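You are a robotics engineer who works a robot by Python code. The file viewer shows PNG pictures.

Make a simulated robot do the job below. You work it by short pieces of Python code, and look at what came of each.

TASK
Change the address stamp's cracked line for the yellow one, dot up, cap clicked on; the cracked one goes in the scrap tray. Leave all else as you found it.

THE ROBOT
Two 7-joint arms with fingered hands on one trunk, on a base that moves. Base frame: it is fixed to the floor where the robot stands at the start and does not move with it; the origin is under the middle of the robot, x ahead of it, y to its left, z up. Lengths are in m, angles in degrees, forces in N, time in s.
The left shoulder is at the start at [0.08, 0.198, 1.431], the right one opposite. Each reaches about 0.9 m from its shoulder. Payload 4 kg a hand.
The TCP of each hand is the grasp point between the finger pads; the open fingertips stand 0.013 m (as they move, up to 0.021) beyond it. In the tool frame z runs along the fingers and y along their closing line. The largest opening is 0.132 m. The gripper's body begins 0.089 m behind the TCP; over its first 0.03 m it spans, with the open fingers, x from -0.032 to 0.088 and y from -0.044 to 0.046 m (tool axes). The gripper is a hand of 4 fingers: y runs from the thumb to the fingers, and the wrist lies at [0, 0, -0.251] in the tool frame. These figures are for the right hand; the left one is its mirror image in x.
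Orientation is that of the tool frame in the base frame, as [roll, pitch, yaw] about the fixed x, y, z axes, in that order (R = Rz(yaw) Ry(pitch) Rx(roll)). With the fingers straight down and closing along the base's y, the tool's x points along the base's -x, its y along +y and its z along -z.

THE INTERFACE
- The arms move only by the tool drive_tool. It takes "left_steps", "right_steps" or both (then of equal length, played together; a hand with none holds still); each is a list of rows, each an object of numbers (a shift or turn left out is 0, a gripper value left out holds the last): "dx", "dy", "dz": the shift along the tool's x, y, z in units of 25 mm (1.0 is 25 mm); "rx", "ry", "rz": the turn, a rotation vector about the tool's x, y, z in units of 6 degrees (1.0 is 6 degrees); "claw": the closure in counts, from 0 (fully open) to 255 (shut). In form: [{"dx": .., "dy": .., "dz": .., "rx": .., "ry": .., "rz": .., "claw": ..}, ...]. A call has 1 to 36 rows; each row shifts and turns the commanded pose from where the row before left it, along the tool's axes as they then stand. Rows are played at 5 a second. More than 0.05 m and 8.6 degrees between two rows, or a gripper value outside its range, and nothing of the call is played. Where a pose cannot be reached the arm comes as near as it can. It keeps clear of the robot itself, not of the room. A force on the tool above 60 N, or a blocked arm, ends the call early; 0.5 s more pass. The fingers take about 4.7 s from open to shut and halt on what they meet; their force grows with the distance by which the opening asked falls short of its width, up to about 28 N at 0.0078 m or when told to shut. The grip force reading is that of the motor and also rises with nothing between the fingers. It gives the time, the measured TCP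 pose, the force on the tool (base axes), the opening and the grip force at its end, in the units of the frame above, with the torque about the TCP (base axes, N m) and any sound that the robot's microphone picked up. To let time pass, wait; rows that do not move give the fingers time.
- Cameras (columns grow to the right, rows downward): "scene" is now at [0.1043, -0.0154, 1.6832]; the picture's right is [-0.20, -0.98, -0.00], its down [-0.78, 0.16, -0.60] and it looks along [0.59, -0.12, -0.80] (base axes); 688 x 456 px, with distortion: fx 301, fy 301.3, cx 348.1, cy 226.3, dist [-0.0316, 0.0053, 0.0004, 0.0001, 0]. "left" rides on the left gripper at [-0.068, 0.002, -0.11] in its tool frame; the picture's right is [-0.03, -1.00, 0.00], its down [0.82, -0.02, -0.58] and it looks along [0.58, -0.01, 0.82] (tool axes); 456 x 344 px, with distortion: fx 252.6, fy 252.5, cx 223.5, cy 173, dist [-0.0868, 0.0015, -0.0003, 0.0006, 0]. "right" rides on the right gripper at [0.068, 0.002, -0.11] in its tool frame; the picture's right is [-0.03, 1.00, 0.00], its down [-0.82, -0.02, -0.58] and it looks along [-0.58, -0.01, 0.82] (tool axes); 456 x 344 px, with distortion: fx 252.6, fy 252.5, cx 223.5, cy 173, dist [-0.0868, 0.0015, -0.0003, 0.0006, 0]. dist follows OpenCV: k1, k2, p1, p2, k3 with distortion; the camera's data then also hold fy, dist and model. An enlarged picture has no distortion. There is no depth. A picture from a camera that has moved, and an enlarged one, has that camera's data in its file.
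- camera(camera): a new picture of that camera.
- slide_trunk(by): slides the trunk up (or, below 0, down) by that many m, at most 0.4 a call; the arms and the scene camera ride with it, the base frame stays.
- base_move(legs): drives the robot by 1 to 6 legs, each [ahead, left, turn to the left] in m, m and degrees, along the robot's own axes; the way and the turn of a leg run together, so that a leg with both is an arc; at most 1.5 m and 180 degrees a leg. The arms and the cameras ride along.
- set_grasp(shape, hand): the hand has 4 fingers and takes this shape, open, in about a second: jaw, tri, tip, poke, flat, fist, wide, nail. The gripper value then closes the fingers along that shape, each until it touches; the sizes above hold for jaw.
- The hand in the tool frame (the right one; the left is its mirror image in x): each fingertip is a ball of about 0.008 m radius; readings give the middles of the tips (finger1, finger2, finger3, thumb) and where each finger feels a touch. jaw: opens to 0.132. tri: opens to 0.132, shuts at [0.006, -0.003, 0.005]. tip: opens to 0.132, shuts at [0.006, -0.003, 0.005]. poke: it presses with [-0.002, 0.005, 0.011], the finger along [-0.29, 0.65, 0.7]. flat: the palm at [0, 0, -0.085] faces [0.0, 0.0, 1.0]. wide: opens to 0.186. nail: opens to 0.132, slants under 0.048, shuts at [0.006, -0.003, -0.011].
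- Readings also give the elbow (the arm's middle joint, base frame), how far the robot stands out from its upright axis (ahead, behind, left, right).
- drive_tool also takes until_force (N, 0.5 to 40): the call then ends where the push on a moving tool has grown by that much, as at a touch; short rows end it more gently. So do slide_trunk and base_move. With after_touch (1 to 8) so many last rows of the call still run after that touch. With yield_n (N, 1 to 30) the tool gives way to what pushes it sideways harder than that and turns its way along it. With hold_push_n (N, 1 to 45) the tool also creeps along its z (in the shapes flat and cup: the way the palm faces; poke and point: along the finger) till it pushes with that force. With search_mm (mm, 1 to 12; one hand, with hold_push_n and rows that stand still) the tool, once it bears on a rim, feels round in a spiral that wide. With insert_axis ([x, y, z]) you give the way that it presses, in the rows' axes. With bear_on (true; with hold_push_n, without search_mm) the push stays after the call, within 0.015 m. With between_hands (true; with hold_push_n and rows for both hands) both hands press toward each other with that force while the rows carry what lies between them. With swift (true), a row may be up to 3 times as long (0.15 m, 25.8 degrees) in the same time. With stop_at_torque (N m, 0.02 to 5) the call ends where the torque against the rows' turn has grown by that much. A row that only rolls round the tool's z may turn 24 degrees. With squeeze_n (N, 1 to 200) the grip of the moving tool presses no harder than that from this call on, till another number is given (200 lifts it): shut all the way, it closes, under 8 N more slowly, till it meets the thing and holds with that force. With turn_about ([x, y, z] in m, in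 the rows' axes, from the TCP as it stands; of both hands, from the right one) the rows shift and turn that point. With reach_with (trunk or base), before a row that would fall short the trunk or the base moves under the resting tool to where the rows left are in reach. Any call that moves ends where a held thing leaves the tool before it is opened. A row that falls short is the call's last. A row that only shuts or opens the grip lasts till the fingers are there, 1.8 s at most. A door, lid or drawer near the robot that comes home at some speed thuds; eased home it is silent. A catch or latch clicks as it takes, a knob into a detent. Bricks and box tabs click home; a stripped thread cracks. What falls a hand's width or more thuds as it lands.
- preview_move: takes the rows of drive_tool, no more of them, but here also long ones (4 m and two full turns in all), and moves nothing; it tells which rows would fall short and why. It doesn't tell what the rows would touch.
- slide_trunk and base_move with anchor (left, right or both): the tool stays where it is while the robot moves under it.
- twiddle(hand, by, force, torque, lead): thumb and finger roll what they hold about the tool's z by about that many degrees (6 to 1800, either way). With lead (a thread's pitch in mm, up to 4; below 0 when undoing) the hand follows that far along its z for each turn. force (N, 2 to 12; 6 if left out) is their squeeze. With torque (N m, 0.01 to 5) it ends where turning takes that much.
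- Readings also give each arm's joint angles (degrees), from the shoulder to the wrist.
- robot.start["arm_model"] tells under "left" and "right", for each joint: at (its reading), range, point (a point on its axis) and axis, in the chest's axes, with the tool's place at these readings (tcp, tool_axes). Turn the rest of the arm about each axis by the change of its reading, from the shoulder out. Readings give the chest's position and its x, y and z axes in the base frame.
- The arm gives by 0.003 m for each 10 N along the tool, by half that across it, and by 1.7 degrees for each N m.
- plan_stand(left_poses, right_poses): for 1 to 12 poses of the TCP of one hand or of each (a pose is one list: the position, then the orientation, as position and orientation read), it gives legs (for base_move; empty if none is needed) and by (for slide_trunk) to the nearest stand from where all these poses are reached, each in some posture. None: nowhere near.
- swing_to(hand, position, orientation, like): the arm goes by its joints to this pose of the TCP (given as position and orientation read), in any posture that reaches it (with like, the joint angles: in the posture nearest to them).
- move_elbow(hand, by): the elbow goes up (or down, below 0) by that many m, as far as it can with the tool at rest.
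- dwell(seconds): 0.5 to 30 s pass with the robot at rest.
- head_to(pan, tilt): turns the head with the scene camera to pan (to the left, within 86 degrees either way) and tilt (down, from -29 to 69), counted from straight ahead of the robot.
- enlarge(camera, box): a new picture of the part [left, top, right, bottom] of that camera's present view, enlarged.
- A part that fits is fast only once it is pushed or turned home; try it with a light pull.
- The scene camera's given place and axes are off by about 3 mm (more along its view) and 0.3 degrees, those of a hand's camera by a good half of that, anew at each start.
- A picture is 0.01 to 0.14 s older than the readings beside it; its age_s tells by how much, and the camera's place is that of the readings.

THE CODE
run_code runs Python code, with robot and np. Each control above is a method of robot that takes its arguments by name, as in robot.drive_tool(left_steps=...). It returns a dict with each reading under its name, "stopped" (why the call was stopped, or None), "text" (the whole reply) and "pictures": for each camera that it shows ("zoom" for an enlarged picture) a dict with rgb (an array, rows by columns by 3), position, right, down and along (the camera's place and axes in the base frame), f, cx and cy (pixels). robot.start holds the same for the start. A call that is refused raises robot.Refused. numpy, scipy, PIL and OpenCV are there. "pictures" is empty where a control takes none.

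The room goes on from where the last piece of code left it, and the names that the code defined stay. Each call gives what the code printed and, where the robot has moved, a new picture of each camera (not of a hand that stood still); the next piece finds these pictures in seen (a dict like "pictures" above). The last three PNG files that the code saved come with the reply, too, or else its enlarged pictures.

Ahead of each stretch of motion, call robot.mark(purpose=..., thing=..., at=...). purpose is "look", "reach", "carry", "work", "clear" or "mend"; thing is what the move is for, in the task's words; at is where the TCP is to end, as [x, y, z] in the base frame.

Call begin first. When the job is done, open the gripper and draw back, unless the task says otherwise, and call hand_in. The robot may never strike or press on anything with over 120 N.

Request:
begin()

```text
The code runs in /workdir/runs/start0.
time_s: 0.0
left_position: [0.3827, 0.0685, 1.0138]
left_orientation: [-179.9, -0.1, 179.9]
left_ft_force: [-0.2, -0.5, -0.2]
left_torque: [0.01, -0.03, 0.01]
left_gripper_width: 0.132
left_finger_force: 0.0
left_shape: jaw
left_fingertips: [[-0.0185, 0.0738, 0.0049], [0.0176, 0.0744, 0.005], [0.0179, -0.0742, 0.0047], [-0.0175, -0.0739, 0.0057]]
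left_joint angles: [-23.3, -29.9, 63.0, 82.8, 112.7, 156.3, -134.0]
left_elbow: [0.1179, 0.1832, 1.1642]
right_position: [0.3771, -0.2628, 1.0327]
right_orientation: [180.0, 0.0, -179.9]
right_ft_force: [-0.2, -0.1, 0.2]
right_torque: [-0.01, 0.02, 0.02]
right_gripper_width: 0.1318
right_finger_force: 0.1
right_shape: jaw
right_fingertips: [[0.0186, 0.0737, 0.005], [-0.018, 0.0735, 0.0044], [-0.0186, -0.074, 0.0051], [0.0183, -0.0734, 0.0056]]
right_joint angles: [12.3, -39.5, 72.1, 84.2, 110.3, 159.1, 7.9]
right_elbow: [0.0934, -0.2018, 1.1796]
trunk travel left (down, up): [-0.84, 0.0]
robot x, y, heading: [-0.0017, -0.003, -0.0]
stands out: [0.478, 0.275, 0.303, 0.345]
chest position: [0.0025, -0.0003, 1.4292]
chest axes: [[1.0, 0.0, -0.0011], [0.0, 1.0, 0.0004], [0.0011, -0.0004, 1.0]]
head pan, tilt: [-11.6, 53.2]
at 0 s; pictures: scene, right, left
```

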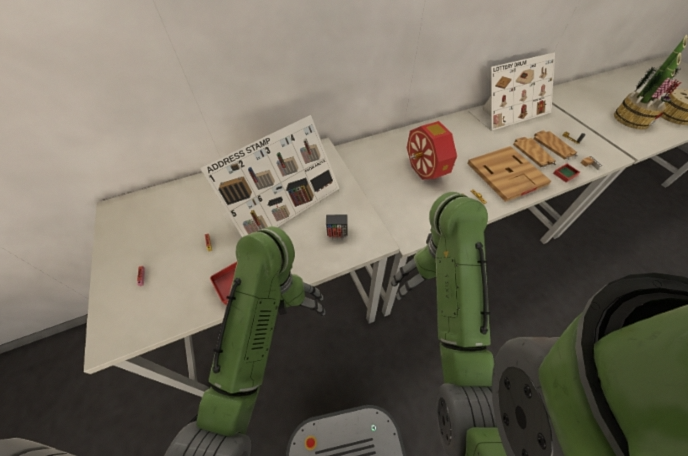

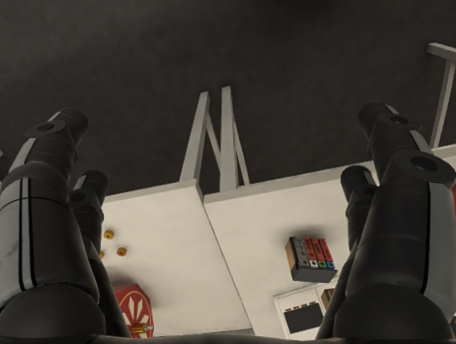

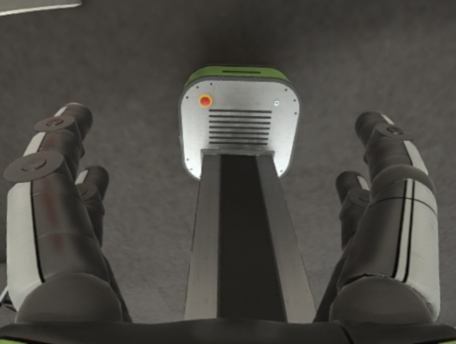

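```python
from PIL import Image
import json
def save(p,name):
    Image.fromarray(np.asarray(p['rgb']).astype('uint8')).save(name)
print(robot.start.keys())
print(json.dumps(robot.start['arm_model'],default=str)[:3000])
r=robot.enlarge(camera='scene',box=[195,110,345,240]); save(r['pictures']['zoom'],'card.png')
print(r['text'])
r=robot.enlarge(camera='scene',box=[305,200,370,250]); save(r['pictures']['zoom'],'stamp.png')
r=robot.enlarge(camera='scene',box=[120,210,260,320]); save(r['pictures']['zoom'],'left.png')
```

```text
dict_keys(['stopped', 'text', 'time_s', 'left_position', 'left_orientation', 'left_ft_force', 'left_torque', 'left_gripper_width', 'left_finger_force', 'left_shape', 'left_fingertips', 'left_joint angles', 'left_elbow', 'right_position', 'right_orientation', 'right_ft_force', 'right_torque', 'right_gripper_width', 'right_finger_force', 'right_shape', 'right_fingertips', 'right_joint angles', 'right_elbow', 'trunk travel left (down, up)', 'robot x, y, heading', 'stands out', 'chest position', 'chest axes', 'head pan, tilt', 'pictures', 'arm_model'])
{"left": {"at": [-23.29, -29.87, 62.96, 82.8, 112.72, 156.34, -133.99], "range": [[-107.0, 107.0], [-66.0, 124.0], [-26.0, 95.0], [2.0, 147.0], [-164.0, 164.0], [-164.0, 164.0], [-172.0, 172.0]], "point": [[0.0782, 0.1981, 0.1002], [0.0784, 0.198, 0.0002], [0.0017, 0.2311, -0.1456], [0.1138, 0.1828, -0.2665], [0.2089, 0.1419, -0.2561], [0.3802, 0.0681, -0.1653], [0.3803, 0.0681, -0.2353]], "axis": [[-0.0011, 0.0004, 1.0], [-0.3954, -0.9185, -0.0001], [-0.3954, -0.9185, -0.0001], [-0.3954, -0.9185, -0.0001], [-0.8258, 0.3556, -0.4378], [-0.6019, 0.6233, 0.4992], [-0.0012, 0.0004, 1.0]], "slides": [false, false, false, false, false, false, false], "tcp": [0.3805, 0.068, -0.4166], "tool_axes": [[-1.0, 0.0,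 -0.0012], [0.0, 1.0, -0.0004], [0.0012, -0.0004, -1.0]]}, "right": {"at": [12.32, -39.49, 72.1, 84.18, 110.25, 159.1, 7.93], "range": [[-107.0, 107.0], [-66.0, 124.0], [-26.0, 95.0], [2.0, 147.0], [-164.0, 164.0], [-164.0, 164.0], [-172.0, 172.0]], "point": [[0.0782, -0.197, 0.1003], [0.0784, -0.197, 0.0003], [-0.0258, -0.1743, -0.1294], [0.0924, -0.2001, -0.2513], [0.1934, -0.2222, -0.2393], [0.3742, -0.2617, -0.1456], [0.3744, -0.2617, -0.2156]], "axis": [[0.0011, -0.0004, -1.0], [-0.2134, -0.977, 0.0001], [-0.2134, -0.977, 0.0001], [-0.2134, -0.977, 0.0001], [0.8715, -0.1903, 0.4519], [0.8585, 0.1193, -0.4987], [0.0017, -0.0002, -1.0]], "slides": [false, false, false, false, false, false, false], "tcp": [0.3747, -0.2617, -0.3969], "tool_axes": [[-1.0, 0.0002, -0.0017], [0.0002, 1.0, -0.0002], [0.0017, -0.0002, -1.0]]}}
3.44 times; it has an f, cx and cy of its own
at 0 s; pictures: card.png, stamp.png, left.png
```

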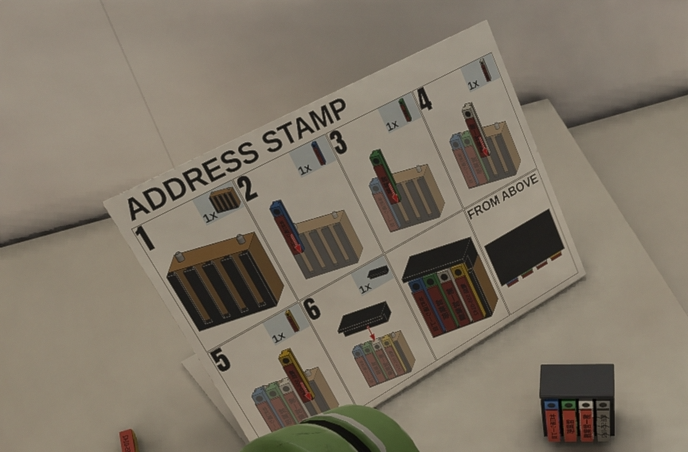

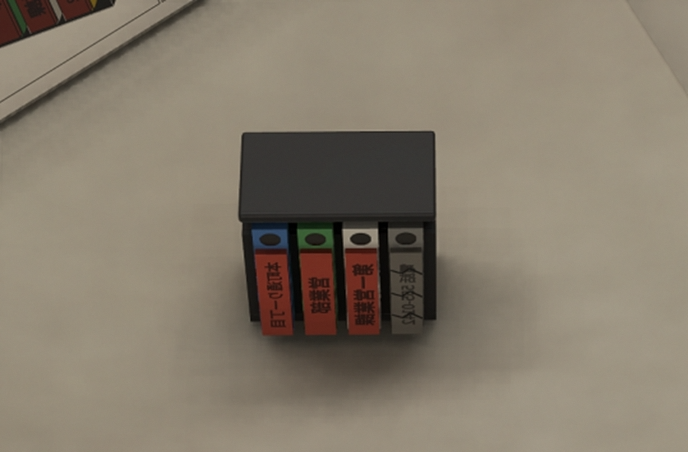

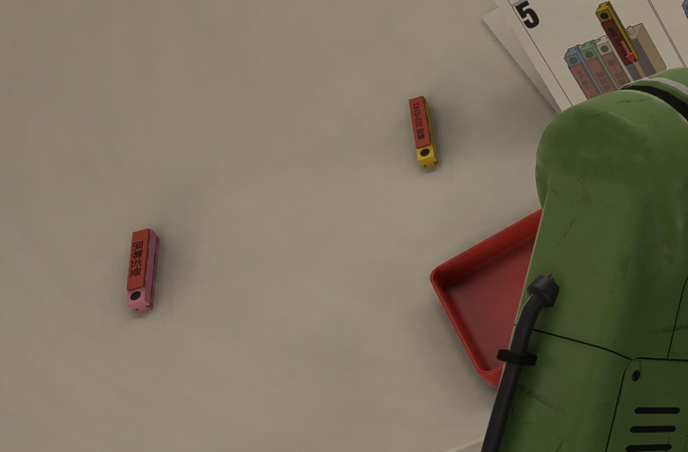

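```python
r=robot.enlarge(camera='scene',box=[205,155,285,210]); save(r['pictures']['zoom'],'a.png')
r=robot.enlarge(camera='scene',box=[265,160,345,215]); save(r['pictures']['zoom'],'b.png')
r=robot.enlarge(camera='scene',box=[225,188,305,243]); save(r['pictures']['zoom'],'c.png')
```

```text
at 0 s; pictures: a.png, b.png, c.png
```

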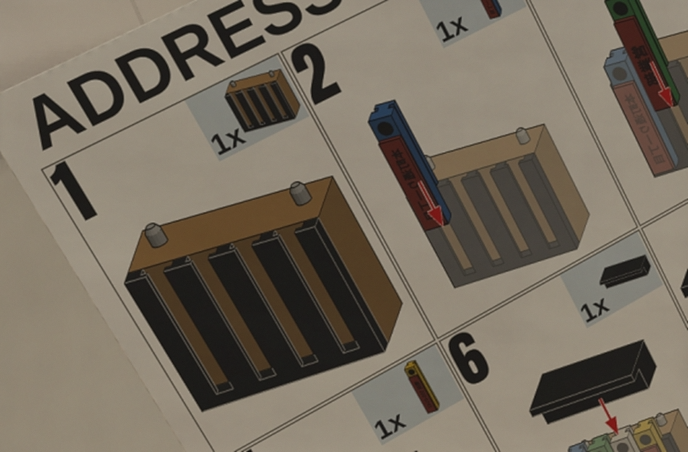

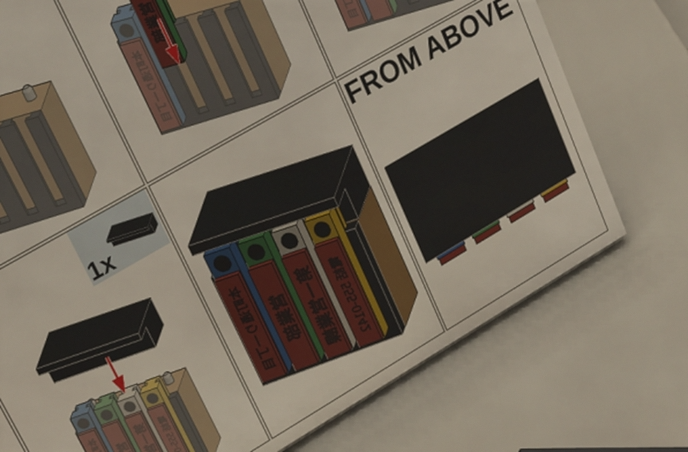

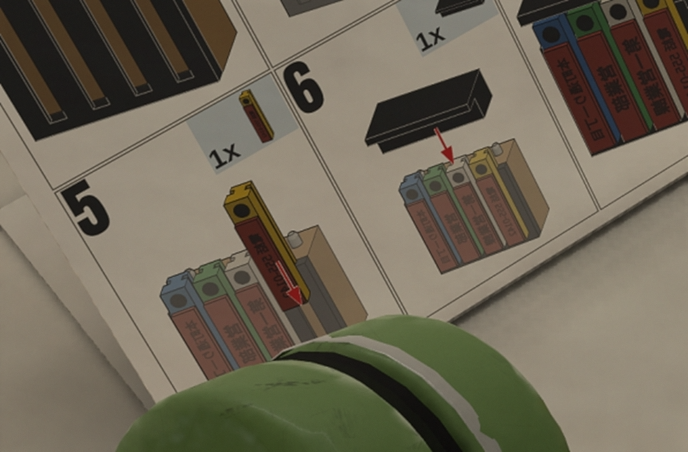

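```python
r=robot.enlarge(camera='scene',box=[188,228,230,256]); save(r['pictures']['zoom'],'a.png'); zy0=r['pictures']['zoom']
r=robot.enlarge(camera='right',box=[275,225,351,293]); save(r['pictures']['zoom'],'b.png'); zr0=r['pictures']['zoom']
r=robot.enlarge(camera='scene',box=[313,210,361,242]); save(r['pictures']['zoom'],'c.png'); zs0=r['pictures']['zoom']
print({k:v for k,v in zs0.items() if k!='rgb'})
print({k:v for k,v in zr0.items() if k!='rgb'})
print({k:v for k,v in robot.start['pictures']['scene'].items() if k!='rgb'})
```

```text
{'position': array([ 0.1043, -0.0154,  1.6832]), 'right': array([-2.008e-01, -9.796e-01, -1.000e-04]), 'down': array([-0.7849,  0.1609, -0.5983]), 'along': array([ 0.5862, -0.12  , -0.8013]), 'f': 4264.6, 'cx': 501.6, 'cy': 230.3, 'age_s': 0.044}
{'position': array([ 0.3092, -0.2611,  1.1416]), 'right': array([0.0252, 0.9997, 0.0018]), 'down': array([ 0.8164, -0.0216,  0.577 ]), 'along': array([ 0.5768, -0.0131, -0.8168]), 'f': 1194.2, 'cx': -210.1, 'cy': -247.7, 'age_s': 0.052}
{'position': array([ 0.1043, -0.0154,  1.6832]), 'right': array([-2.008e-01, -9.796e-01, -1.000e-04]), 'down': array([-0.7849,  0.1609, -0.5983]), 'along': array([ 0.5862, -0.12  , -0.8013]), 'f': 301.0, 'cx': 348.1, 'cy': 226.3, 'fy': 301.3, 'dist': array([-0.0316,  0.0053,  0.0004,  0.0001,  0.    ]), 'model': 'radial', 'age_s': 0.044}
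at 0 s; pictures: a.png, b.png, c.png
```

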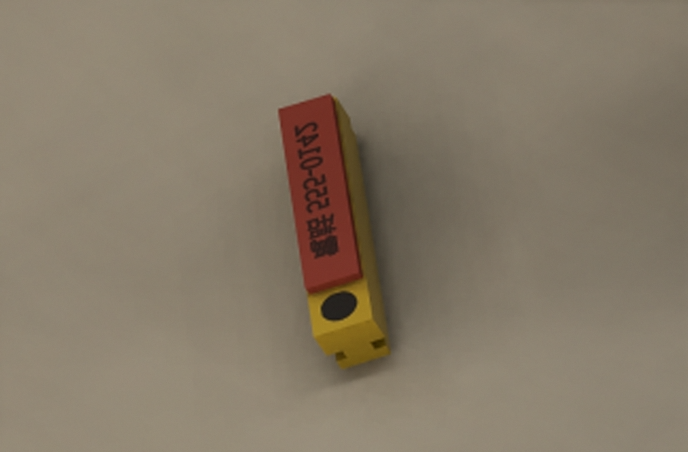

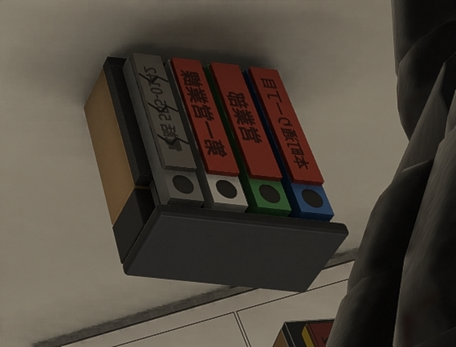

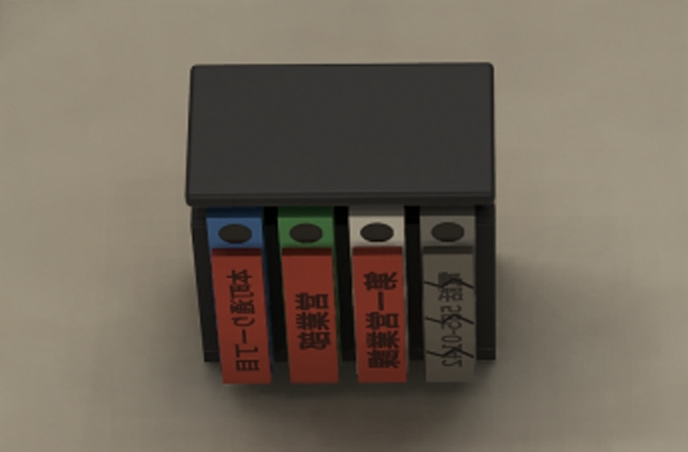

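```python
import cv2
from scipy.spatial.transform import Rotation as Rot
np.set_printoptions(precision=4,suppress=True,linewidth=160)
def ray(p,uv):
    f=p['f']; fy=p.get('fy',f)
    if 'dist' in p and p['dist'] is not None:
        K=np.array([[f,0,p['cx']],[0,fy,p['cy']],[0,0,1.]])
        x,y=cv2.undistortPoints(np.array([[uv]],float),K,np.array(p['dist'],float))[0,0]
    else:
        x=(uv[0]-p['cx'])/f; y=(uv[1]-p['cy'])/fy
    d=np.array(p['along'])+x*np.array(p['right'])+y*np.array(p['down'])
    return np.array(p['position'],float), d/np.linalg.norm(d)
def tri(*obs):
    A=np.zeros((3,3)); b=np.zeros(3); rs=[]
    for p,uv in obs:
        o,d=ray(p,uv); M=np.eye(3)-np.outer(d,d); A+=M; b+=M@o; rs.append((o,M))
    X=np.linalg.solve(A,b)
    return X, max(np.linalg.norm(M@(X-o)) for o,M in rs)
def onz(p,uv,z):
    o,d=ray(p,uv); return o+d*(z-o[2])/d[2]
def proj(p,X):
    v=np.array(X)-np.array(p['position']); z=v@np.array(p['along'])
    x=v@np.array(p['right'])/z; y=v@np.array(p['down'])/z
    if p.get('dist') is not None:
        k1,k2,p1,p2,k3=p['dist']; r2=x*x+y*y; s=1+k1*r2+k2*r2*r2
        x,y=x*s+2*p1*x*y+p2*(r2+2*x*x), y*s+p1*(r2+2*y*y)+2*p2*x*y
    return np.array([p['cx']+p['f']*x, p['cy']+p.get('fy',p['f'])*y]).T
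pts={'capBL':((192,66),(306,292)),'capBR':((493,63),(125,274)),'capFR':((494,196),(160,211)),'capFL':((187,198),(347,230)),
'dotB':((235,233),(312,198)),'dotG':((306,232),(270,194)),'dotW':((377,232),(227,189)),'dotK':((448,232),(183,184)),
'baseFR':((495,359),(107,57)),'rubBbotL':((223,383),(277,68)),'rubWbotR':((406,382),(172,59)),'rubWtopR':((403,255),(207,173))}
P={}
for k,(a,b) in pts.items():
    P[k],e=tri((zs0,a),(zr0,b)); print(k,P[k],round(e,4))
```

```text
capBL [ 0.7516 -0.0719  0.8848] 0.0
capBR [ 0.7388 -0.1432  0.8838] 0.0
capFR [ 0.7001 -0.1356  0.8828] 0.0
capFL [ 0.7139 -0.0645  0.8829] 0.0001
dotB [ 0.7093 -0.0747  0.8724] 0.0001
dotG [ 0.706  -0.0912  0.8727] 0.0001
dotW [ 0.7028 -0.1077  0.8724] 0.0001
dotK [ 0.6999 -0.1243  0.8719] 0.0
baseFR [ 0.7072 -0.1371  0.8053] 0.0001
rubBbotL [ 0.7083 -0.0683  0.8124] 0.0006
rubWbotR [ 0.6995 -0.1131  0.8134] 0.0001
rubWtopR [ 0.6996 -0.1137  0.8669] 0.0007
at 0 s; pictures: none, as the robot has not moved
```

```python
S0=robot.start['pictures']['scene']; ZT=0.805
for k,uv in {'tblFL':(84,371),'tblFR':(398,251),'tblBL':(97,201),'cardBR':(341,189),'cardBL':(243,238),'pink':(141,276),'yellow':(209,242),'drum':(430,180),'nuts':(478,196),'tbl2FR':(634,160)}.items():
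    print(k,onz(S0,uv,ZT))
for z in (0.820,0.822,0.824):
    c=[onz(zy0,uv,z) for uv in [(279,109),(331,95),(361,274),(306,289)]]
    print(z,c,[np.linalg.norm(c[i]-c[(i+1)%4]) for i in range(4)])
# end face of yellow
b1=onz(zy0,(340,369),ZT); b2=onz(zy0,(389,355),ZT); print(b1,b2,np.linalg.norm(b1-b2))
for z in (0.818,0.820,0.822,0.824):
    print(z,onz(zy0,(313,336),z),onz(zy0,(373,319),z))
r=robot.enlarge(camera='right',box=[282,230,312,285]); save(r['pictures']['zoom'],'a.png'); zr1=r['pictures']['zoom']
r=robot.enlarge(camera='scene',box=[200,255,275,305]); save(r['pictures']['zoom'],'b.png'); zt0=r['pictures']['zoom']
r=robot.enlarge(camera='scene',box=[278,174,328,210]); save(r['pictures']['zoom'],'c.png')
```

```text
tblFL [0.4088 0.6599 0.805 ]
tblFR [ 0.6087 -0.2936  0.805 ]
tblBL [1.0704 0.8052 0.805 ]
cardBR [ 0.9354 -0.1565  0.805 ]
cardBL [0.7711 0.2292 0.805 ]
pink [0.6842 0.5606 0.805 ]
yellow [0.7778 0.3477 0.805 ]
drum [ 0.9123 -0.5259  0.805 ]
nuts [ 0.7901 -0.6812  0.805 ]
tbl2FR [ 0.8534 -1.4818  0.805 ]
0.82 [array([0.8032, 0.359 , 0.82  ]), array([0.8049, 0.3474, 0.82  ]), array([0.7519, 0.337 , 0.82  ]), array([0.7502, 0.349 , 0.82  ])] [np.float64(0.011711623337499002), np.float64(0.05403684910431705), np.float64(0.01204729698710521), np.float64(0.053950707863822535)]
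0.822 [array([0.8016, 0.3581, 0.822 ]), array([0.8033, 0.3465, 0.822 ]), array([0.7504, 0.3362, 0.822 ]), array([0.7487, 0.3481, 0.822 ])] [np.float64(0.011684487972954323), np.float64(0.05391164787840341), np.float64(0.012019383880091465), np.float64(0.05382570622373017)]
0.824 [array([0.8   , 0.3572, 0.824 ]), array([0.8017, 0.3457, 0.824 ]), array([0.7489, 0.3354, 0.824 ]), array([0.7472, 0.3473, 0.824 ])] [np.float64(0.01165735260840959), np.float64(0.05378644665248959), np.float64(0.01199147077307786), np.float64(0.0537007045836378)]
[0.7374 0.346  0.805 ] [0.7391 0.3353 0.805 ] 0.010807292776640323
0.818 [0.7383 0.3473 0.818 ] [0.7403 0.3343 0.818 ]
0.82 [0.7369 0.3464 0.82  ] [0.7388 0.3335 0.82  ]
0.822 [0.7354 0.3456 0.822 ] [0.7374 0.3327 0.822 ]
0.824 [0.7339 0.3448 0.824 ] [0.7359 0.3319 0.824 ]
at 0 s; pictures: a.png, b.png, c.png
```

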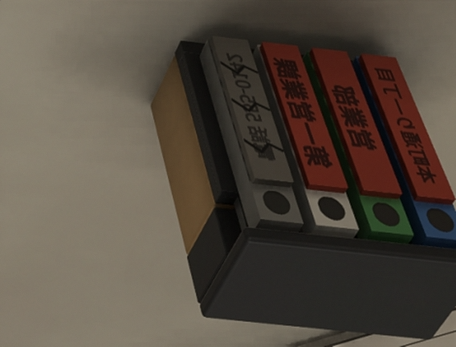

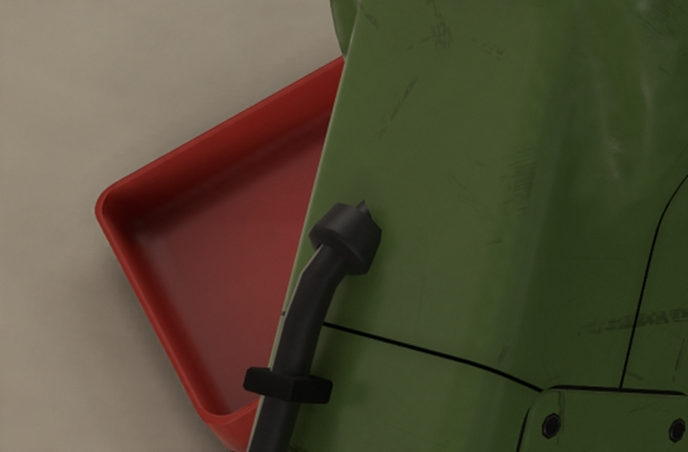

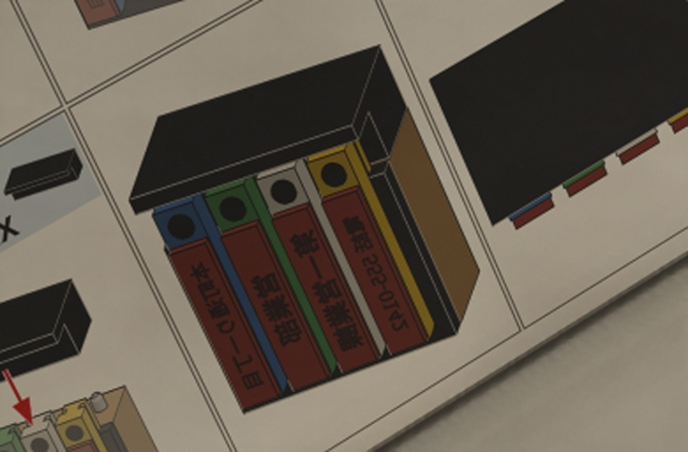

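```python
def onplane(p,uv,X0,n):
    o,d=ray(p,uv); return o+d*((np.array(X0)-o)@n)/(d@n)
c=np.array([onz(zs0,uv,0.8835) for uv in [(191,65),(494,62),(495,196),(186,198)]])
print(c)
bv=(c[0]-c[1]+c[3]-c[2]); bv/=np.linalg.norm(bv); av=np.cross(bv,[0,0,1]); print(av,bv,np.degrees(np.arctan2(av[1],av[0])))
O=(c[0]+c[1])/2; O[2]=ZT
RS=np.array([av,bv,[0,0,1]]).T
def toS(X): return (np.array(X)-O)@RS*1000
print(toS(c))
for k in P: print(k,toS(P[k]))
side=O-bv*0.036
for k,uv in {'woodBackBot':(151,104),'woodFrontBot':(174,57),'railFrontBot':(181,41),'woodBackTop':(188,256),'woodFrontTop':(216,205),'railFrontTop':(223,192),'capBackTop':(203,316),'capPlateBackBot':(198,302),'capPlateFrontBot':(243,228),'capBlockFrontTop':(230,250),'capFrontTop':(248,241)}.items():
    print(k,toS(onplane(zr1,uv,side,bv)))
side=O-bv*0.032
for k,uv in {'lineBotFront':(211,36),'lineBotBack':(201,56),'lineTopFront':(262,222)}.items():
    print(k,toS(onplane(zr1,uv,side,bv)))
for uv in [(96,205),(343,57),(203,420)]: print(onz(zt0,uv,ZT+0.03))
```

```text
[[ 0.7531 -0.0718  0.8835]
 [ 0.7393 -0.1435  0.8835]
 [ 0.6995 -0.1357  0.8835]
 [ 0.7135 -0.0643  0.8835]]
[ 0.9817 -0.1907  0.    ] [0.1907 0.9817 0.    ] -10.99080256717383
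[[ -0.0838  36.5122  78.5   ]
 [  0.0838 -36.5122  78.5   ]
 [-40.4842 -36.3743  78.5   ]
 [-40.3166  36.3492  78.5   ]]
capBL [-1.5024 36.158  79.8365]
capBR [ -0.4416 -36.292   78.8234]
capFR [-39.922  -36.1555  77.795 ]
capFL [-39.9238  36.1938  77.8856]
dotB [-42.4651  25.3494  67.3608]
dotG [-42.6053   8.5181  67.6636]
dotW [-42.5963  -8.3079  67.4211]
dotK [-42.3077 -25.1861  66.9266]
baseFR [-32.641  -36.3      0.3386]
rubBbotL [-44.6888  31.4783   7.3735]
rubWbotR [-44.8163 -14.2028   8.3659]
rubWtopR [-44.5677 -14.7594  61.9357]
woodBackBot [ -0.2338 -36.       0.4178]
woodFrontBot [-25.2509 -36.       0.6573]
railFrontBot [-32.9054 -36.       0.274 ]
woodBackTop [  0.2088 -36.      58.2236]
woodFrontTop [-26.3905 -36.      58.1678]
railFrontTop [-32.8197 -36.      58.0968]
capBackTop [  0.1045 -36.      78.4258]
capPlateBackBot [  1.1175 -36.      73.2382]
capPlateFrontBot [-38.5806 -36.      74.1651]
capBlockFrontTop [-27.4287 -36.      74.0455]
capFrontTop [-39.3114 -36.      78.8681]
lineBotFront [-45.7235 -32.       8.4431]
lineBotBack [-35.8009 -32.       8.399 ]
lineTopFront [-43.0232 -32.      74.7309]
[0.615  0.3229 0.835 ]
[0.6584 0.2394 0.835 ]
[0.5263 0.2826 0.835 ]
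at 0 s; pictures: none, as the robot has not moved
```

```python
from scipy.optimize import least_squares
print('legs',onz(S0,(372,321),0),onz(S0,(385,314),0),'base front',onz(S0,(340,409),0.25),onz(S0,(395,420),0.25))
AM=robot.start['arm_model']
def fk(h,q,allp=False):
    m=AM[h]; R=np.eye(3); t=np.zeros(3); ps=[]
    for i in range(7):
        p=np.array(m['point'][i]); a=np.array(m['axis'][i]); a=a/np.linalg.norm(a)
        ps.append(R@p+t)
        Ri=Rot.from_rotvec(a*np.radians(q[i]-m['at'][i])).as_matrix()
        t=R@(p-Ri@p)+t; R=R@Ri
    X=R@np.array(m['tcp'])+t; RT=R@np.array(m['tool_axes']).T
    return (X,RT,ps) if allp else (X,RT)
def ik(h,X,R,q0,chest):
    cp,cR=chest; Xc=cR.T@(np.array(X)-cp); Rc=cR.T@R; rg=np.array(AM[h]['range']); q0=np.clip(q0,rg[:,0]+.01,rg[:,1]-.01)
    def f(q):
        x,r=fk(h,q); return np.r_[(x-Xc)*1000,Rot.from_matrix(r@Rc.T).as_rotvec()*300,(q-q0)*0.02]
    s=least_squares(f,q0,bounds=(rg[:,0],rg[:,1]),max_nfev=40)
    return s.x,np.linalg.norm(s.fun[:6])
def frame(z,x):
    z=np.array(z,float); z/=np.linalg.norm(z); x=np.array(x,float); x=x-z*(x@z); x/=np.linalg.norm(x)
    return np.array([x,np.cross(z,x),z]).T
def eul(R): return Rot.from_matrix(R).as_euler('xyz',degrees=True)
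def Rm(e): return Rot.from_euler('xyz',e,degrees=True).as_matrix()
def S(a,b,z): return O+RS@np.array([a,b,z])/1000
up=np.array([0,0,1.]); sn=lambda d:np.sin(np.radians(d)); cs=lambda d:np.cos(np.radians(d))
R_hold=frame(-bv*cs(15)-up*sn(15),-up)
R_cap=frame(-up,-av); R_line=frame(-up,-bv)
yv=np.array([0.982,0.188,0])
R_pick=frame(yv*sn(45)-up*cs(45),-up)
R_ins=frame(av*sn(45)-up*cs(45),up)
R_tray=frame(np.array([0.3,0.95,0])*sn(45)-up*cs(45),-up)
def chest_at(x,y,hd,dz): return (np.array([x,y,1.4292+dz]),Rm([0,0,hd]))
def simpath(h,q,chest,wps,n=8):
    cp,cR=chest; x,r=fk(h,q); X0=cp+cR@x; R0=cR@r; q=np.array(q,float)
    for name,X,R in wps:
        rv=Rot.from_matrix(R@R0.T).as_rotvec(); em=0; j6=999
        for s in np.linspace(0,1,n+1)[1:]:
            q,e=ik(h,X0+(np.array(X)-X0)*s,Rot.from_rotvec(rv*s).as_matrix()@R0,q,chest); em=max(em,e); j6=min(j6,abs(q[5]))
        print(' ',h,name,np.round(q),'err',round(em,1),round(e,1),'minj6',round(j6)); X0=np.array(X);R0=R
    return q
def rollz(R,d): return R@Rm([0,0,d])
for st in [(0.25,0.02,-8,-0.14)]:
    ch=chest_at(*st); print(st)
    for sg in (1,-1):
        simpath('left',AM['left']['at'],ch,[('prehold',S(-22,80,50),R_hold),('hold',S(-22,29,33),R_hold),('prepick',[0.72,0.335,0.88],R_pick),('pick',[0.745,0.34,0.815],R_pick),('mid',[0.72,0.1,0.95],rollz(R_pick,90*sg)),('ins',S(-34,-25,125),R_ins),('ins2',S(-34,-25,80),R_ins)])
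    simpath('right',AM['right']['at'],ch,[('cap',S(-10,0,73),R_cap),('rest',S(-25,-120,15),R_line),('line',S(-34,-25,76),R_line),('lineup',S(-34,-25,140),R_line),('tray',[0.6,0.2,0.86],R_tray)])
```

```text
legs [ 0.6532 -0.2658  0.    ] [ 0.6776 -0.3491  0.    ] base front [ 0.2402 -0.0089  0.25  ] [ 0.1568 -0.2198  0.25  ]
(0.25, 0.02, -8, -0.14)
  left prehold [ -18.   12.  -12.  130.  164.  126. -172.] err 256.1 256.1 minj6 120
  left hold [ -23.   14.  -12.  126.  164.  123. -172.] err 254.8 248.0 minj6 123
  left prepick [  33.  -13.  -12.  141.  164.   87. -128.] err 214.9 6.7 minj6 87
  left pick [  28.  -11.  -12.  128.  164.   73. -119.] err 18.6 18.6 minj6 73
  left mid [ -28.  -45.   56.  107.  117.  103. -172.] err 4.5 0.0 minj6 73
  left ins [ -56.  -32.   95.    2.   87.   52. -172.] err 152.9 152.9 minj6 52
  left ins2 [ -55.  -34.   95.    2.   90.   49. -172.] err 149.5 125.5 minj6 49
  left prehold [ -18.   12.  -12.  130.  164.  126. -172.] err 256.1 256.1 minj6 120
  left hold [ -23.   14.  -12.  126.  164.  123. -172.] err 254.8 248.0 minj6 123
  left prepick [  33.  -13.  -12.  141.  164.   87. -128.] err 214.9 6.7 minj6 87
  left pick [  28.  -11.  -12.  128.  164.   73. -119.] err 18.6 18.6 minj6 73
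  left mid [-28.  -7.  -3. 142. 108. 119.  -7.] err 4.5 0.0 minj6 73
  left ins [-51.  11.  -8. 123. 112. 112.  91.] err 0.0 0.0 minj6 112
  left ins2 [-51.   9. -11. 119. 116. 102. 100.] err 0.0 0.0 minj6 102
  right cap [-18.   3.  43.  70. 113. 156.  45.] err 0.0 0.0 minj6 156
  right rest [ -3. -13.  53.  66. 130. 135. -44.] err 0.0 0.0 minj6 135
  right line [-16. -12.  63.  62. 119. 148. -41.] err 0.0 0.0 minj6 137
  right lineup [-16. -15.  81.  51. 110. 159. -51.] err 0.0 0.0 minj6 150
  right tray [-55.   8. -12. 122. 164.  95.  40.] err 35.8 35.8 minj6 95
at 0 s; pictures: none, as the robot has not moved
```

```python
def allik(h,X,R,ch):
    out=[]
    for j5 in (-110,0,110):
        for j6 in (-110,110):
            for j7 in (-120,0,120):
                q,e=ik(h,X,R,np.array([0,-20,60,70,j5,j6,j7.__float__()]),ch)
                if e<1 and not any(np.sign(q[5])==np.sign(o[5]) and abs(q[6]-o[6])<90 and abs(q[4]-o[4])<90 for o in out): out.append(q)
    return out
import time; t=time.time()
for h,name,X,R in [('left','hold',S(-22,29,33),R_hold),('left','pick',[0.745,0.34,0.815],R_pick),('left','ins',S(-34,-25,125),R_ins),('right','tray',[0.6,0.2,0.86],R_tray)]:
    print(name)
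    for q in allik(h,X,R,ch): print('  ',np.round(q))
print(time.time()-t)
```

```text
hold
   [   2.   -1.   48.   24. -141.  110.  125.]
   [   2.   -0.   58.    9.  108. -108.   10.]
pick
   [ 33. -44.  47.  91.  29. -60.  88.]
ins
   [-51. -28.  64.  76.  -3. -96. -17.]
   [-51. -14.  39.  95. 115. 104.  98.]
tray
   [ -49.  -30.   55.   77.   45.  -75. -103.]
2.129903554916382
at 0 s; pictures: none, as the robot has not moved
```

```python
r=robot.enlarge(camera='scene',box=[195,110,345,240]); zc=r['pictures']['zoom']
BR=onz(zc,(585,276),ZT+0.002); B2=onz(zc,(400,398),ZT+0.002)
e=(B2-BR)/np.linalg.norm(B2-BR); print(BR,B2,e)
TR=onplane(zc,(487,20),BR,e); u=(TR-BR)/np.linalg.norm(TR-BR); ncard=np.cross(u,e); print('TR',TR,u,np.linalg.norm(TR-BR),ncard)
TL=onplane(zc,(103,203),BR,ncard); L2=onplane(zc,(248,441),BR,ncard); print(TL,L2,(TL-BR)@u,(TL-BR)@e,(L2-BR)@e)
for tilt in (15,25,35,45):
    Rh=frame(-bv*cs(tilt)-up*sn(tilt),-up)
    for d in (0.1,0.18,0.251):
        W=S(-22,29,33)-Rh[:,2]*d; print(tilt,d,W,(W-BR)@ncard)
r=robot.enlarge(camera='scene',box=[380,180,510,320]); save(r['pictures']['zoom'],'a.png')
r=robot.enlarge(camera='scene',box=[220,215,340,325]); save(r['pictures']['zoom'],'b.png')
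```

```text
[ 0.9358 -0.1487  0.807 ] [0.8001 0.0763 0.807 ] [-0.5165  0.8563 -0.    ]
TR [ 1.056  -0.0761  1.0729] [0.3998 0.2412 0.8843] 0.3007319902434949 [-0.7572 -0.4568  0.4669]
[0.8449 0.2797 1.0786] [0.7409 0.2209 0.8525] 0.3071279080263758 0.4137406345335515 0.41717462474685574
15 0.1 [0.7485 0.0198 0.8639] 0.09136250188940134
15 0.18 [0.7633 0.0957 0.8846] 0.05522755756003087
15 0.251 [0.7763 0.163  0.903 ] 0.023157794467714505
25 0.1 [0.7474 0.014  0.8803] 0.10254482271204883
25 0.18 [0.7612 0.0851 0.9141] 0.07535573504079633
25 0.251 [0.7735 0.1483 0.9441] 0.05122541973255981
35 0.1 [0.7457 0.0054 0.8954] 0.11475980187288236
35 0.18 [0.7582 0.0697 0.9412] 0.09734269753029669
35 0.251 [0.7693 0.1268 0.982 ] 0.08188501742625186
45 0.1 [ 0.7436 -0.0056  0.9087] 0.1276362934111776
45 0.18 [0.7544 0.0499 0.9653] 0.12052038229922812
45 0.251 [0.764  0.0992 1.0155] 0.11420501118737292
at 0 s; pictures: a.png, b.png
```

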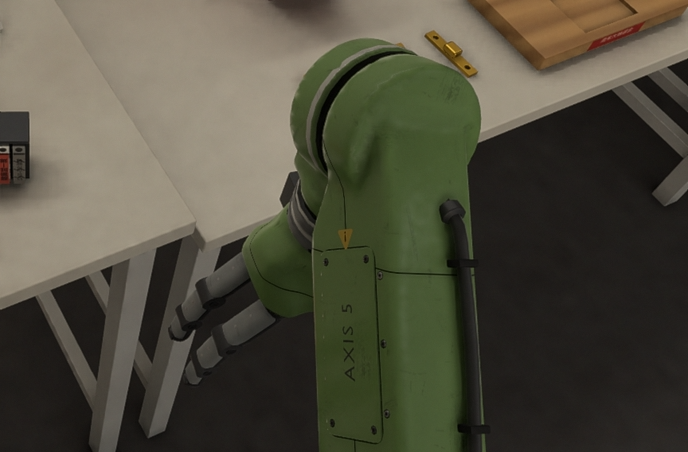

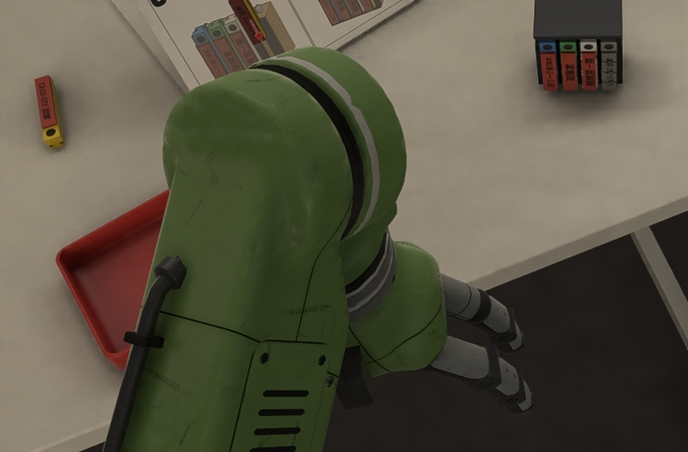

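```python
r=robot.enlarge(camera='right',box=[0,95,160,215]); zf=r['pictures']['zoom']; save(zf,'a.png')
r=robot.enlarge(camera='scene',box=[385,255,435,305]); zf2=r['pictures']['zoom']; save(zf2,'b.png')
r=robot.enlarge(camera='scene',box=[275,268,335,320]); zf3=r['pictures']['zoom']; save(zf3,'c.png')
Xr=np.array(robot.start['right_position']); Rr=Rm(robot.start['right_orientation'])
for t in robot.start['right_fingertips']:
    for dz in (0,-0.02,-0.03): print(t,dz,proj(zf,Xr+Rr@(np.array(t)+[0,0,dz])),proj(zf2,Xr+Rr@(np.array(t)+[0,0,dz])))
```

```text
[0.0186, 0.0737, 0.005] 0 [998.3737  80.8359] [249.5177 384.1966]
[0.0186, 0.0737, 0.005] -0.02 [1058.6339  128.5193] [260.4874 351.5916]
[0.0186, 0.0737, 0.005] -0.03 [1096.4588  158.4498] [266.1687 334.7051]
[-0.018, 0.0735, 0.0044] 0 [945.9585 236.9714] [208.5593 255.1322]
[-0.018, 0.0735, 0.0044] -0.02 [989.3917 297.2191] [218.2624 220.5501]
[-0.018, 0.0735, 0.0044] -0.03 [1015.6733  333.6751] [223.2824 202.6584]
[-0.0186, -0.074, 0.0051] 0 [292.7552 251.9477] [730.2253 153.5059]
[-0.0186, -0.074, 0.0051] -0.02 [251.6328 312.6963] [751.3065 117.5606]
[-0.0186, -0.074, 0.0051] -0.03 [226.858  349.2954] [762.2035  98.9801]
[0.0183, -0.0734, 0.0056] 0 [235.9831 100.8437] [784.617 277.331]
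[0.0183, -0.0734, 0.0056] -0.02 [178.1448 150.3639] [807.5915 243.1335]
[0.0183, -0.0734, 0.0056] -0.03 [142.0449 181.2719] [819.4793 225.4385]
at 0 s; pictures: a.png, b.png, c.png
```

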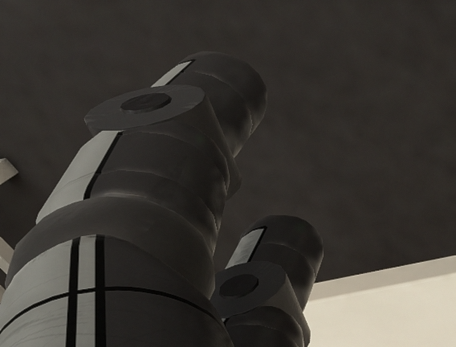

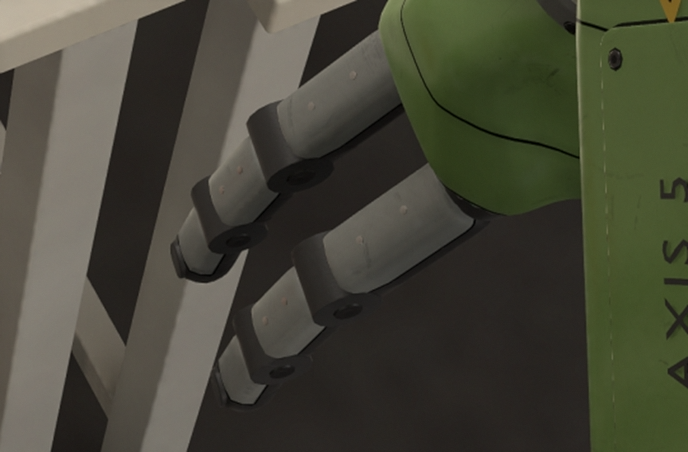

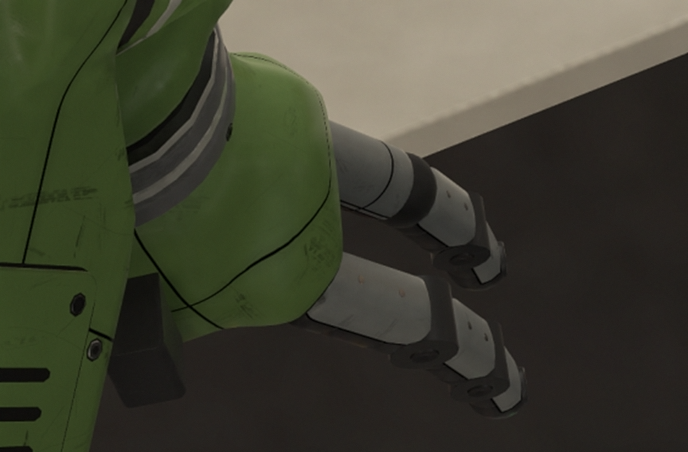

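```python
def toT(X): return (np.array(X)-Xr)@Rr*1000
print('dip thumb',toT(onplane(zf,(146,102),Xr+Rr[:,0]*0.0275,Rr[:,0])))
print('dip',toT(onplane(zf2,(282,371),Xr+Rr[:,0]*0.0275,Rr[:,0])),'pip',toT(onplane(zf2,(347,311),Xr+Rr[:,0]*0.029,Rr[:,0])),'root',toT(onplane(zf2,(470,222),Xr+Rr[:,0]*0.029,Rr[:,0])))
R_holdR=frame(bv*cs(15)-up*sn(15),up)
R_holdF=frame(av*cs(10)-up*sn(10),up)
for st in [(0.22,0.0,0,-0.14),(0.22,-0.08,0,-0.14),(0.2,-0.1,10,-0.14)]:
  ch=chest_at(*st); print(st)
  for h,name,X,R in [('right','holdR',S(-22,-14,33),R_holdR),('right','holdF',S(-18,0,35),R_holdF),('left','cap camfar',S(-10,0,73),frame(-up,-av)),('left','line camleft',S(-34,-25,140),frame(-up,-bv)),('left','pick',[0.745,0.34,0.815],R_pick),('left','ins',S(-34,-25,125),R_ins)]:
    print(' ',name,[np.round(q) for q in allik(h,X,R,ch)])
```

```text
dip thumb [ 27.5    -74.1985 -15.1513]
dip [ 27.5     72.1604 -22.4266] pip [ 29.      61.6224 -55.3698] root [ 29.      38.8199 -92.3695]
(0.22, 0.0, 0, -0.14)
  holdR [array([  23.,   -5.,   50.,   28., -148.,  119.,  120.]), array([  23.,   -5.,   47.,   32.,  113., -119.,   22.])]
  holdF [array([ -37.,  -46.,   61.,   56.,  -80.,  -55., -148.]), array([-37., -52.,  81.,  33.,  63.,  56.,  13.])]
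  cap camfar [array([ -35.,   20.,   68.,    2.,   36., -110.,  149.]), array([ -35.,   25.,   30.,   52.,  128.,  137., -118.])]
  line camleft [array([ -38.,   17.,   75.,   10.,   45., -127., -108.]), array([-38.,  23.,  42.,  51., 113., 157., -40.])]
  pick [array([ 22., -34.,  49.,  81.,  26., -61.,  92.])]
  ins [array([-51., -19.,  58.,  74.,  -0., -92., -25.]), array([-51.,  -8.,  36.,  90., 122.,  99.,  94.])]
(0.22, -0.08, 0, -0.14)
  holdR [array([  12.,  -13.,   57.,   29., -137.,  104.,  130.]), array([  12.,  -10.,   45.,   42.,  109., -106.,   21.])]
  holdF [array([ -50.,  -33.,   55.,   51.,  -69.,  -70., -147.]), array([-50., -36.,  66.,  40.,  70.,  69.,  -1.])]
  cap camfar [array([ -27.,    6.,   82.,    4.,   37., -113.,  143.]), array([ -27.,   14.,   37.,   60.,  122.,  146., -132.])]
  line camleft [array([ -31.,    1.,   90.,   12.,   47., -130., -113.]), array([-31.,   8.,  58.,  52., 107., 163., -54.])]
  pick [array([ 35., -25.,  46.,  76.,  38., -66.,  79.])]
  ins [array([-42., -38.,  70.,  78.,   2., -85., -35.]), array([-42., -20.,  40., 100., 129.,  96.,  88.])]
(0.2, -0.1, 10, -0.14)
  holdR [array([  22.,  -17.,   59.,   31., -137.,  104.,  130.]), array([  22.,  -14.,   47.,   44.,  109., -106.,   21.])]
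  holdF [array([ -42.,  -34.,   55.,   52.,  -67.,  -72., -146.]), array([-42., -37.,  64.,  43.,  71.,  72.,  -3.])]
  cap camfar [array([ -33.,   21.,   59.,   15.,   39., -117.,  142.]), array([ -33.,   26.,   30.,   50.,  129.,  135., -128.])]
  line camleft [array([ -37.,   16.,   75.,   11.,   46., -128., -119.]), array([-37.,  25.,  35.,  58., 106., 164., -59.])]
  pick [array([  21.,  -25.,   94.,    5., -164.,   39., -137.]), array([ 21., -13.,  43.,  66.,  35., -63.,  82.])]
  ins [array([-45., -29.,  69.,  70.,   5., -81., -43.]), array([-45., -41.,  95.,  46., 142.,  69.,  99.])]
at 0 s; pictures: none, as the robot has not moved
```

```python
RL_cap=frame(-up,-av); RL_rest=frame(-up,-bv); RL_line=frame(-up*cs(20)-bv*sn(20),-bv)
def Rpick(th,v=yv): return frame(v*sn(th)-up*cs(th),-up)
def Rins(th): return frame(av*cs(th)-up*sn(th),up)
for st in [(0.22,0.0,0,-0.16),(0.24,0.03,-5,-0.18),(0.24,0.0,0,-0.2)]:
    ch=chest_at(*st); print(st); th=40
    simpath('left',AM['left']['at'],ch,[('precap',S(8,0,110),RL_cap),('cap',S(8,0,73),RL_cap),('rest',S(-60,123,15),RL_rest),('line',S(-34,-43,76),RL_line),('lineup',S(-34,-43,145),RL_line),('tray',[0.59,0.24,0.84],Rpick(th)),('pick',[0.755,0.342,0.83],Rpick(th)),('mid',[0.72,0.1,0.95],rollz(Rpick(45),-90)),('ins',S(-50,-25,115),Rins(th)),('ins2',S(-50,-25,75),Rins(th)),('rest',S(-60,123,45),RL_rest)])
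    simpath('right',AM['right']['at'],ch,[('pre',S(-90,0,60),R_holdF),('hold',S(-18,0,29),R_holdF)])
```

```text
(0.22, 0.0, 0, -0.16)
  left precap [ -34.   30.   36.   46.  122.  145. -125.] err 0.0 0.0 minj6 145
  left cap [ -34.   30.   29.   48.  128.  138. -119.] err 0.0 0.0 minj6 138
  left rest [-23.   9.  26.  78. 120. 148. -48.] err 0.0 0.0 minj6 140
  left line [-31.  24.  16.  76. 147. 139. -25.] err 0.0 0.0 minj6 139
  left lineup [-31.  24.  28.  73. 133. 157. -37.] err 0.0 0.0 minj6 141
  left tray [   5.  -54.   30.  126.  155.   73. -104.] err 0.0 0.0 minj6 73
  left pick [  21.  -20.   34.   95.  163.   82. -124.] err 0.0 0.0 minj6 76
  left mid [-28. -22.  39. 112. 118. 111.  -7.] err 0.0 0.0 minj6 84
  left ins [-54.  -4.  20. 105. 118.  99.  96.] err 0.0 0.0 minj6 99
  left ins2 [-54.  -4.  16. 103. 120.  91. 103.] err 0.0 0.0 minj6 91
  left rest [-23.   0.  49.  63. 121. 147. -48.] err 0.0 0.0 minj6 93
  right pre [-53. -57.  60.  74.  74.  74. -11.] err 0.0 0.0 minj6 74
  right hold [-37. -44.  55.  65.  75.  55.  -3.] err 0.0 0.0 minj6 55
(0.24, 0.03, -5, -0.18)
  left precap [ -33.   25.   44.   46.  115.  154. -128.] err 0.0 0.0 minj6 154
  left cap [ -33.   25.   36.   51.  121.  146. -122.] err 0.0 0.0 minj6 146
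  left rest [-23.   4.  30.  83. 108. 161. -55.] err 0.0 0.0 minj6 149
  left line [-31.  24.  13.  85. 140. 147. -26.] err 0.0 0.0 minj6 147
  left lineup [-31.  20.  36.  73. 126. 164. -38.] err 0.0 0.0 minj6 150
  left tray [ -1. -65.  34. 131. 147.  72. -91.] err 0.0 0.0 minj6 72
  left pick [  24.  -32.   43.  100.  161.   84. -123.] err 0.0 0.0 minj6 74
  left mid [-31. -29.  48. 112. 109. 118.  -6.] err 0.0 0.0 minj6 86
  left ins [-56.  -5.  25. 104. 110. 107.  95.] err 0.0 0.0 minj6 107
  left ins2 [-56.  -5.  21. 103. 113.  99. 103.] err 0.0 0.0 minj6 99
  left rest [-23.  -9.  62.  61. 118. 150. -46.] err 0.0 0.0 minj6 100
  right pre [-54. -63.  61.  81.  76.  69. -12.] err 0.0 0.0 minj6 69
  right hold [-37. -50.  57.  71.  78.  49.  -5.] err 0.0 0.0 minj6 49
(0.24, 0.0, 0, -0.2)
  left precap [ -35.   25.   48.   42.  112.  157. -133.] err 0.0 0.0 minj6 157
  left cap [ -35.   25.   40.   48.  118.  150. -128.] err 0.0 0.0 minj6 150
  left rest [-24.   1.  40.  77. 106. 164. -61.] err 0.0 0.0 minj6 153
  left line [-33.  22.  21.  81. 136. 154. -33.] err 0.0 0.0 minj6 154
  left lineup [-33.  16.  49.  62. 127. 164. -41.] err 0.0 0.0 minj6 156
  left tray [   6.  -66.   41.  129.  155.   76. -106.] err 0.0 0.0 minj6 76
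  left pick [  22.  -30.   49.   94.  162.   87. -127.] err 0.0 0.0 minj6 78
  left mid [-30. -31.  54. 109. 113. 117. -11.] err 0.0 0.0 minj6 89
  left ins [-57.  -8.  30. 105. 112. 108.  90.] err 0.0 0.0 minj6 108
  left ins2 [-57.  -8.  26. 104. 116. 100.  97.] err 0.0 0.0 minj6 100
  left rest [-24. -10.  70.  54. 118. 151. -50.] err 0.0 0.0 minj6 102
  right pre [-58. -66.  67.  80.  74.  80. -17.] err 0.0 0.0 minj6 80
  right hold [-40. -54.  63.  70.  78.  59. -10.] err 0.0 0.0 minj6 59
at 0 s; pictures: none, as the robot has not moved
```

```python
robot.mark(purpose='reach',thing='address stamp',at=[0.61,-0.24,1.03])
st=robot.base_move(legs=[[0.23,0.025,0]]); print(st['text'])
```

```text
time_s: 2.5
left_position: [0.6148, 0.0928, 1.013]
left_orientation: [-179.9, -0.2, -180.0]
left_ft_force: [0.0, -0.5, 0.3]
left_torque: [0.0, 0.01, -0.01]
left_gripper_width: 0.132
left_finger_force: 0.0
left_shape: jaw
left_fingertips: [[-0.0185, 0.0738, 0.0049], [0.0176, 0.0744, 0.005], [0.0179, -0.0742, 0.0047], [-0.0175, -0.0739, 0.0057]]
left_joint angles: [-23.2, -29.8, 63.1, 82.6, 112.6, 156.5, -134.1]
left_elbow: [0.3444, 0.2085, 1.1611]
right_position: [0.6102, -0.2358, 1.0311]
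right_orientation: [-180.0, -0.2, -179.9]
right_ft_force: [0.0, 0.3, 0.5]
right_torque: [-0.01, -0.01, -0.01]
right_gripper_width: 0.1318
right_finger_force: 0.1
right_shape: jaw
right_fingertips: [[0.0186, 0.0737, 0.005], [-0.018, 0.0735, 0.0044], [-0.0186, -0.074, 0.0051], [0.0183, -0.0734, 0.0056]]
right_joint angles: [12.3, -39.4, 72.3, 83.9, 110.2, 159.2, 7.8]
right_elbow: [0.3221, -0.1742, 1.179]
trunk travel left (down, up): [-0.84, 0.0]
robot x, y, heading: [0.2327, 0.0251, 0.1]
stands out: [0.48, 0.275, 0.304, 0.345]
chest position: [0.2339, 0.0254, 1.4307]
chest axes: [[1.0, 0.0016, -0.0031], [-0.0016, 1.0, 0.0002], [0.0031, -0.0002, 1.0]]
head pan, tilt: [-11.6, 53.2]
at 2 s; pictures: scene, right, left
```

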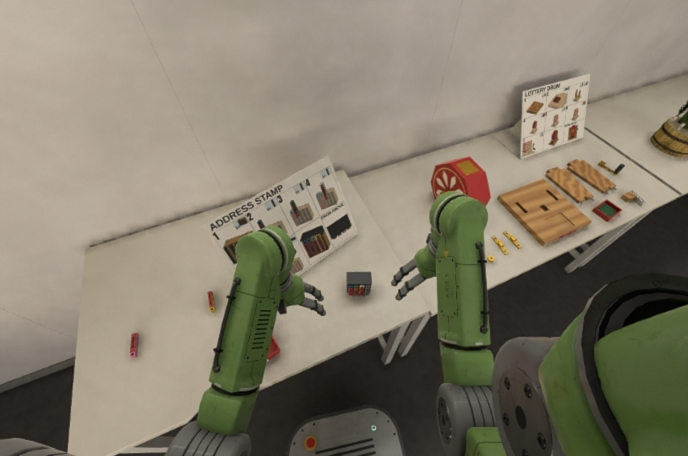

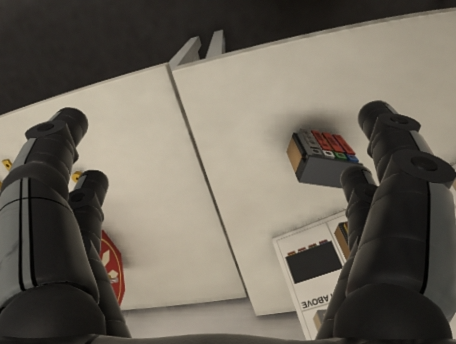

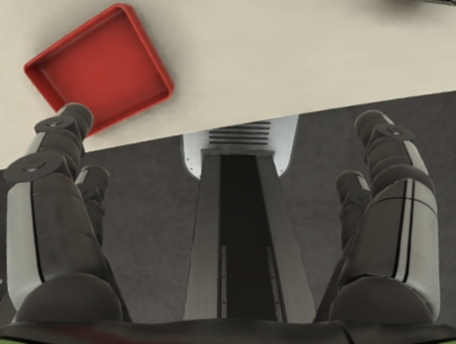

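```python
L1=seen['left']; S1=seen['scene']
print(tri((zt0,(96,205)),(L1,(23,66))))
for uv in [(23,65),(126,1),(175,94)]: print(onz(L1,uv,0.833))
def zoomat(cam,X,w,name=None):
    p=robot.camera(camera=cam)['pictures'][cam]; u,v=proj(p,X); H,W=p['rgb'].shape[:2]; h=w*H/W
    l=min(max(u-w/2,0),W-w); t=min(max(v-h/2,0),H-h)
    z=robot.enlarge(camera=cam,box=[int(l),int(t),int(l+w),int(t+h)])['pictures']['zoom']
    if name: save(z,name)
    return z
zs1=zoomat('scene',S(-22,0,45),50,'a.png')
zy1=zoomat('scene',[0.77,0.345,0.815],45,'b.png')
zr2=zoomat('right',S(-22,0,45),100,'c.png')
for X in [(0,36,78.5),(0,-36,78.5),(-40,-36,78.5),(-40,36,78.5),(-33,-36,0),(-42.5,-25.2,67.4)]: print(X,proj(zs1,S(*X)),proj(zr2,S(*X)))
```

```text
(array([0.6208, 0.328 , 0.8281]), np.float64(0.002442754941051448))
[0.6236 0.3266 0.833 ]
[0.6828 0.1934 0.833 ]
[0.5884 0.151  0.833 ]
(0, 36, 78.5) [183.7869  74.7492] [345.0989 313.6438]
(0, -36, 78.5) [514.6281  72.2317] [115.935 282.116]
(-40, -36, 78.5) [525.0411 240.9374] [165.0315 167.2536]
(-40, 36, 78.5) [185.1327 243.6009] [410.0167 203.7376]
(-33, -36, 0) [500.9884 364.6845] [91.3647 63.3563]
(-42.5, -25.2, 67.4) [471.7977 275.0183] [193.6249 144.6943]
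at 2 s; pictures: a.png, b.png, c.png
```

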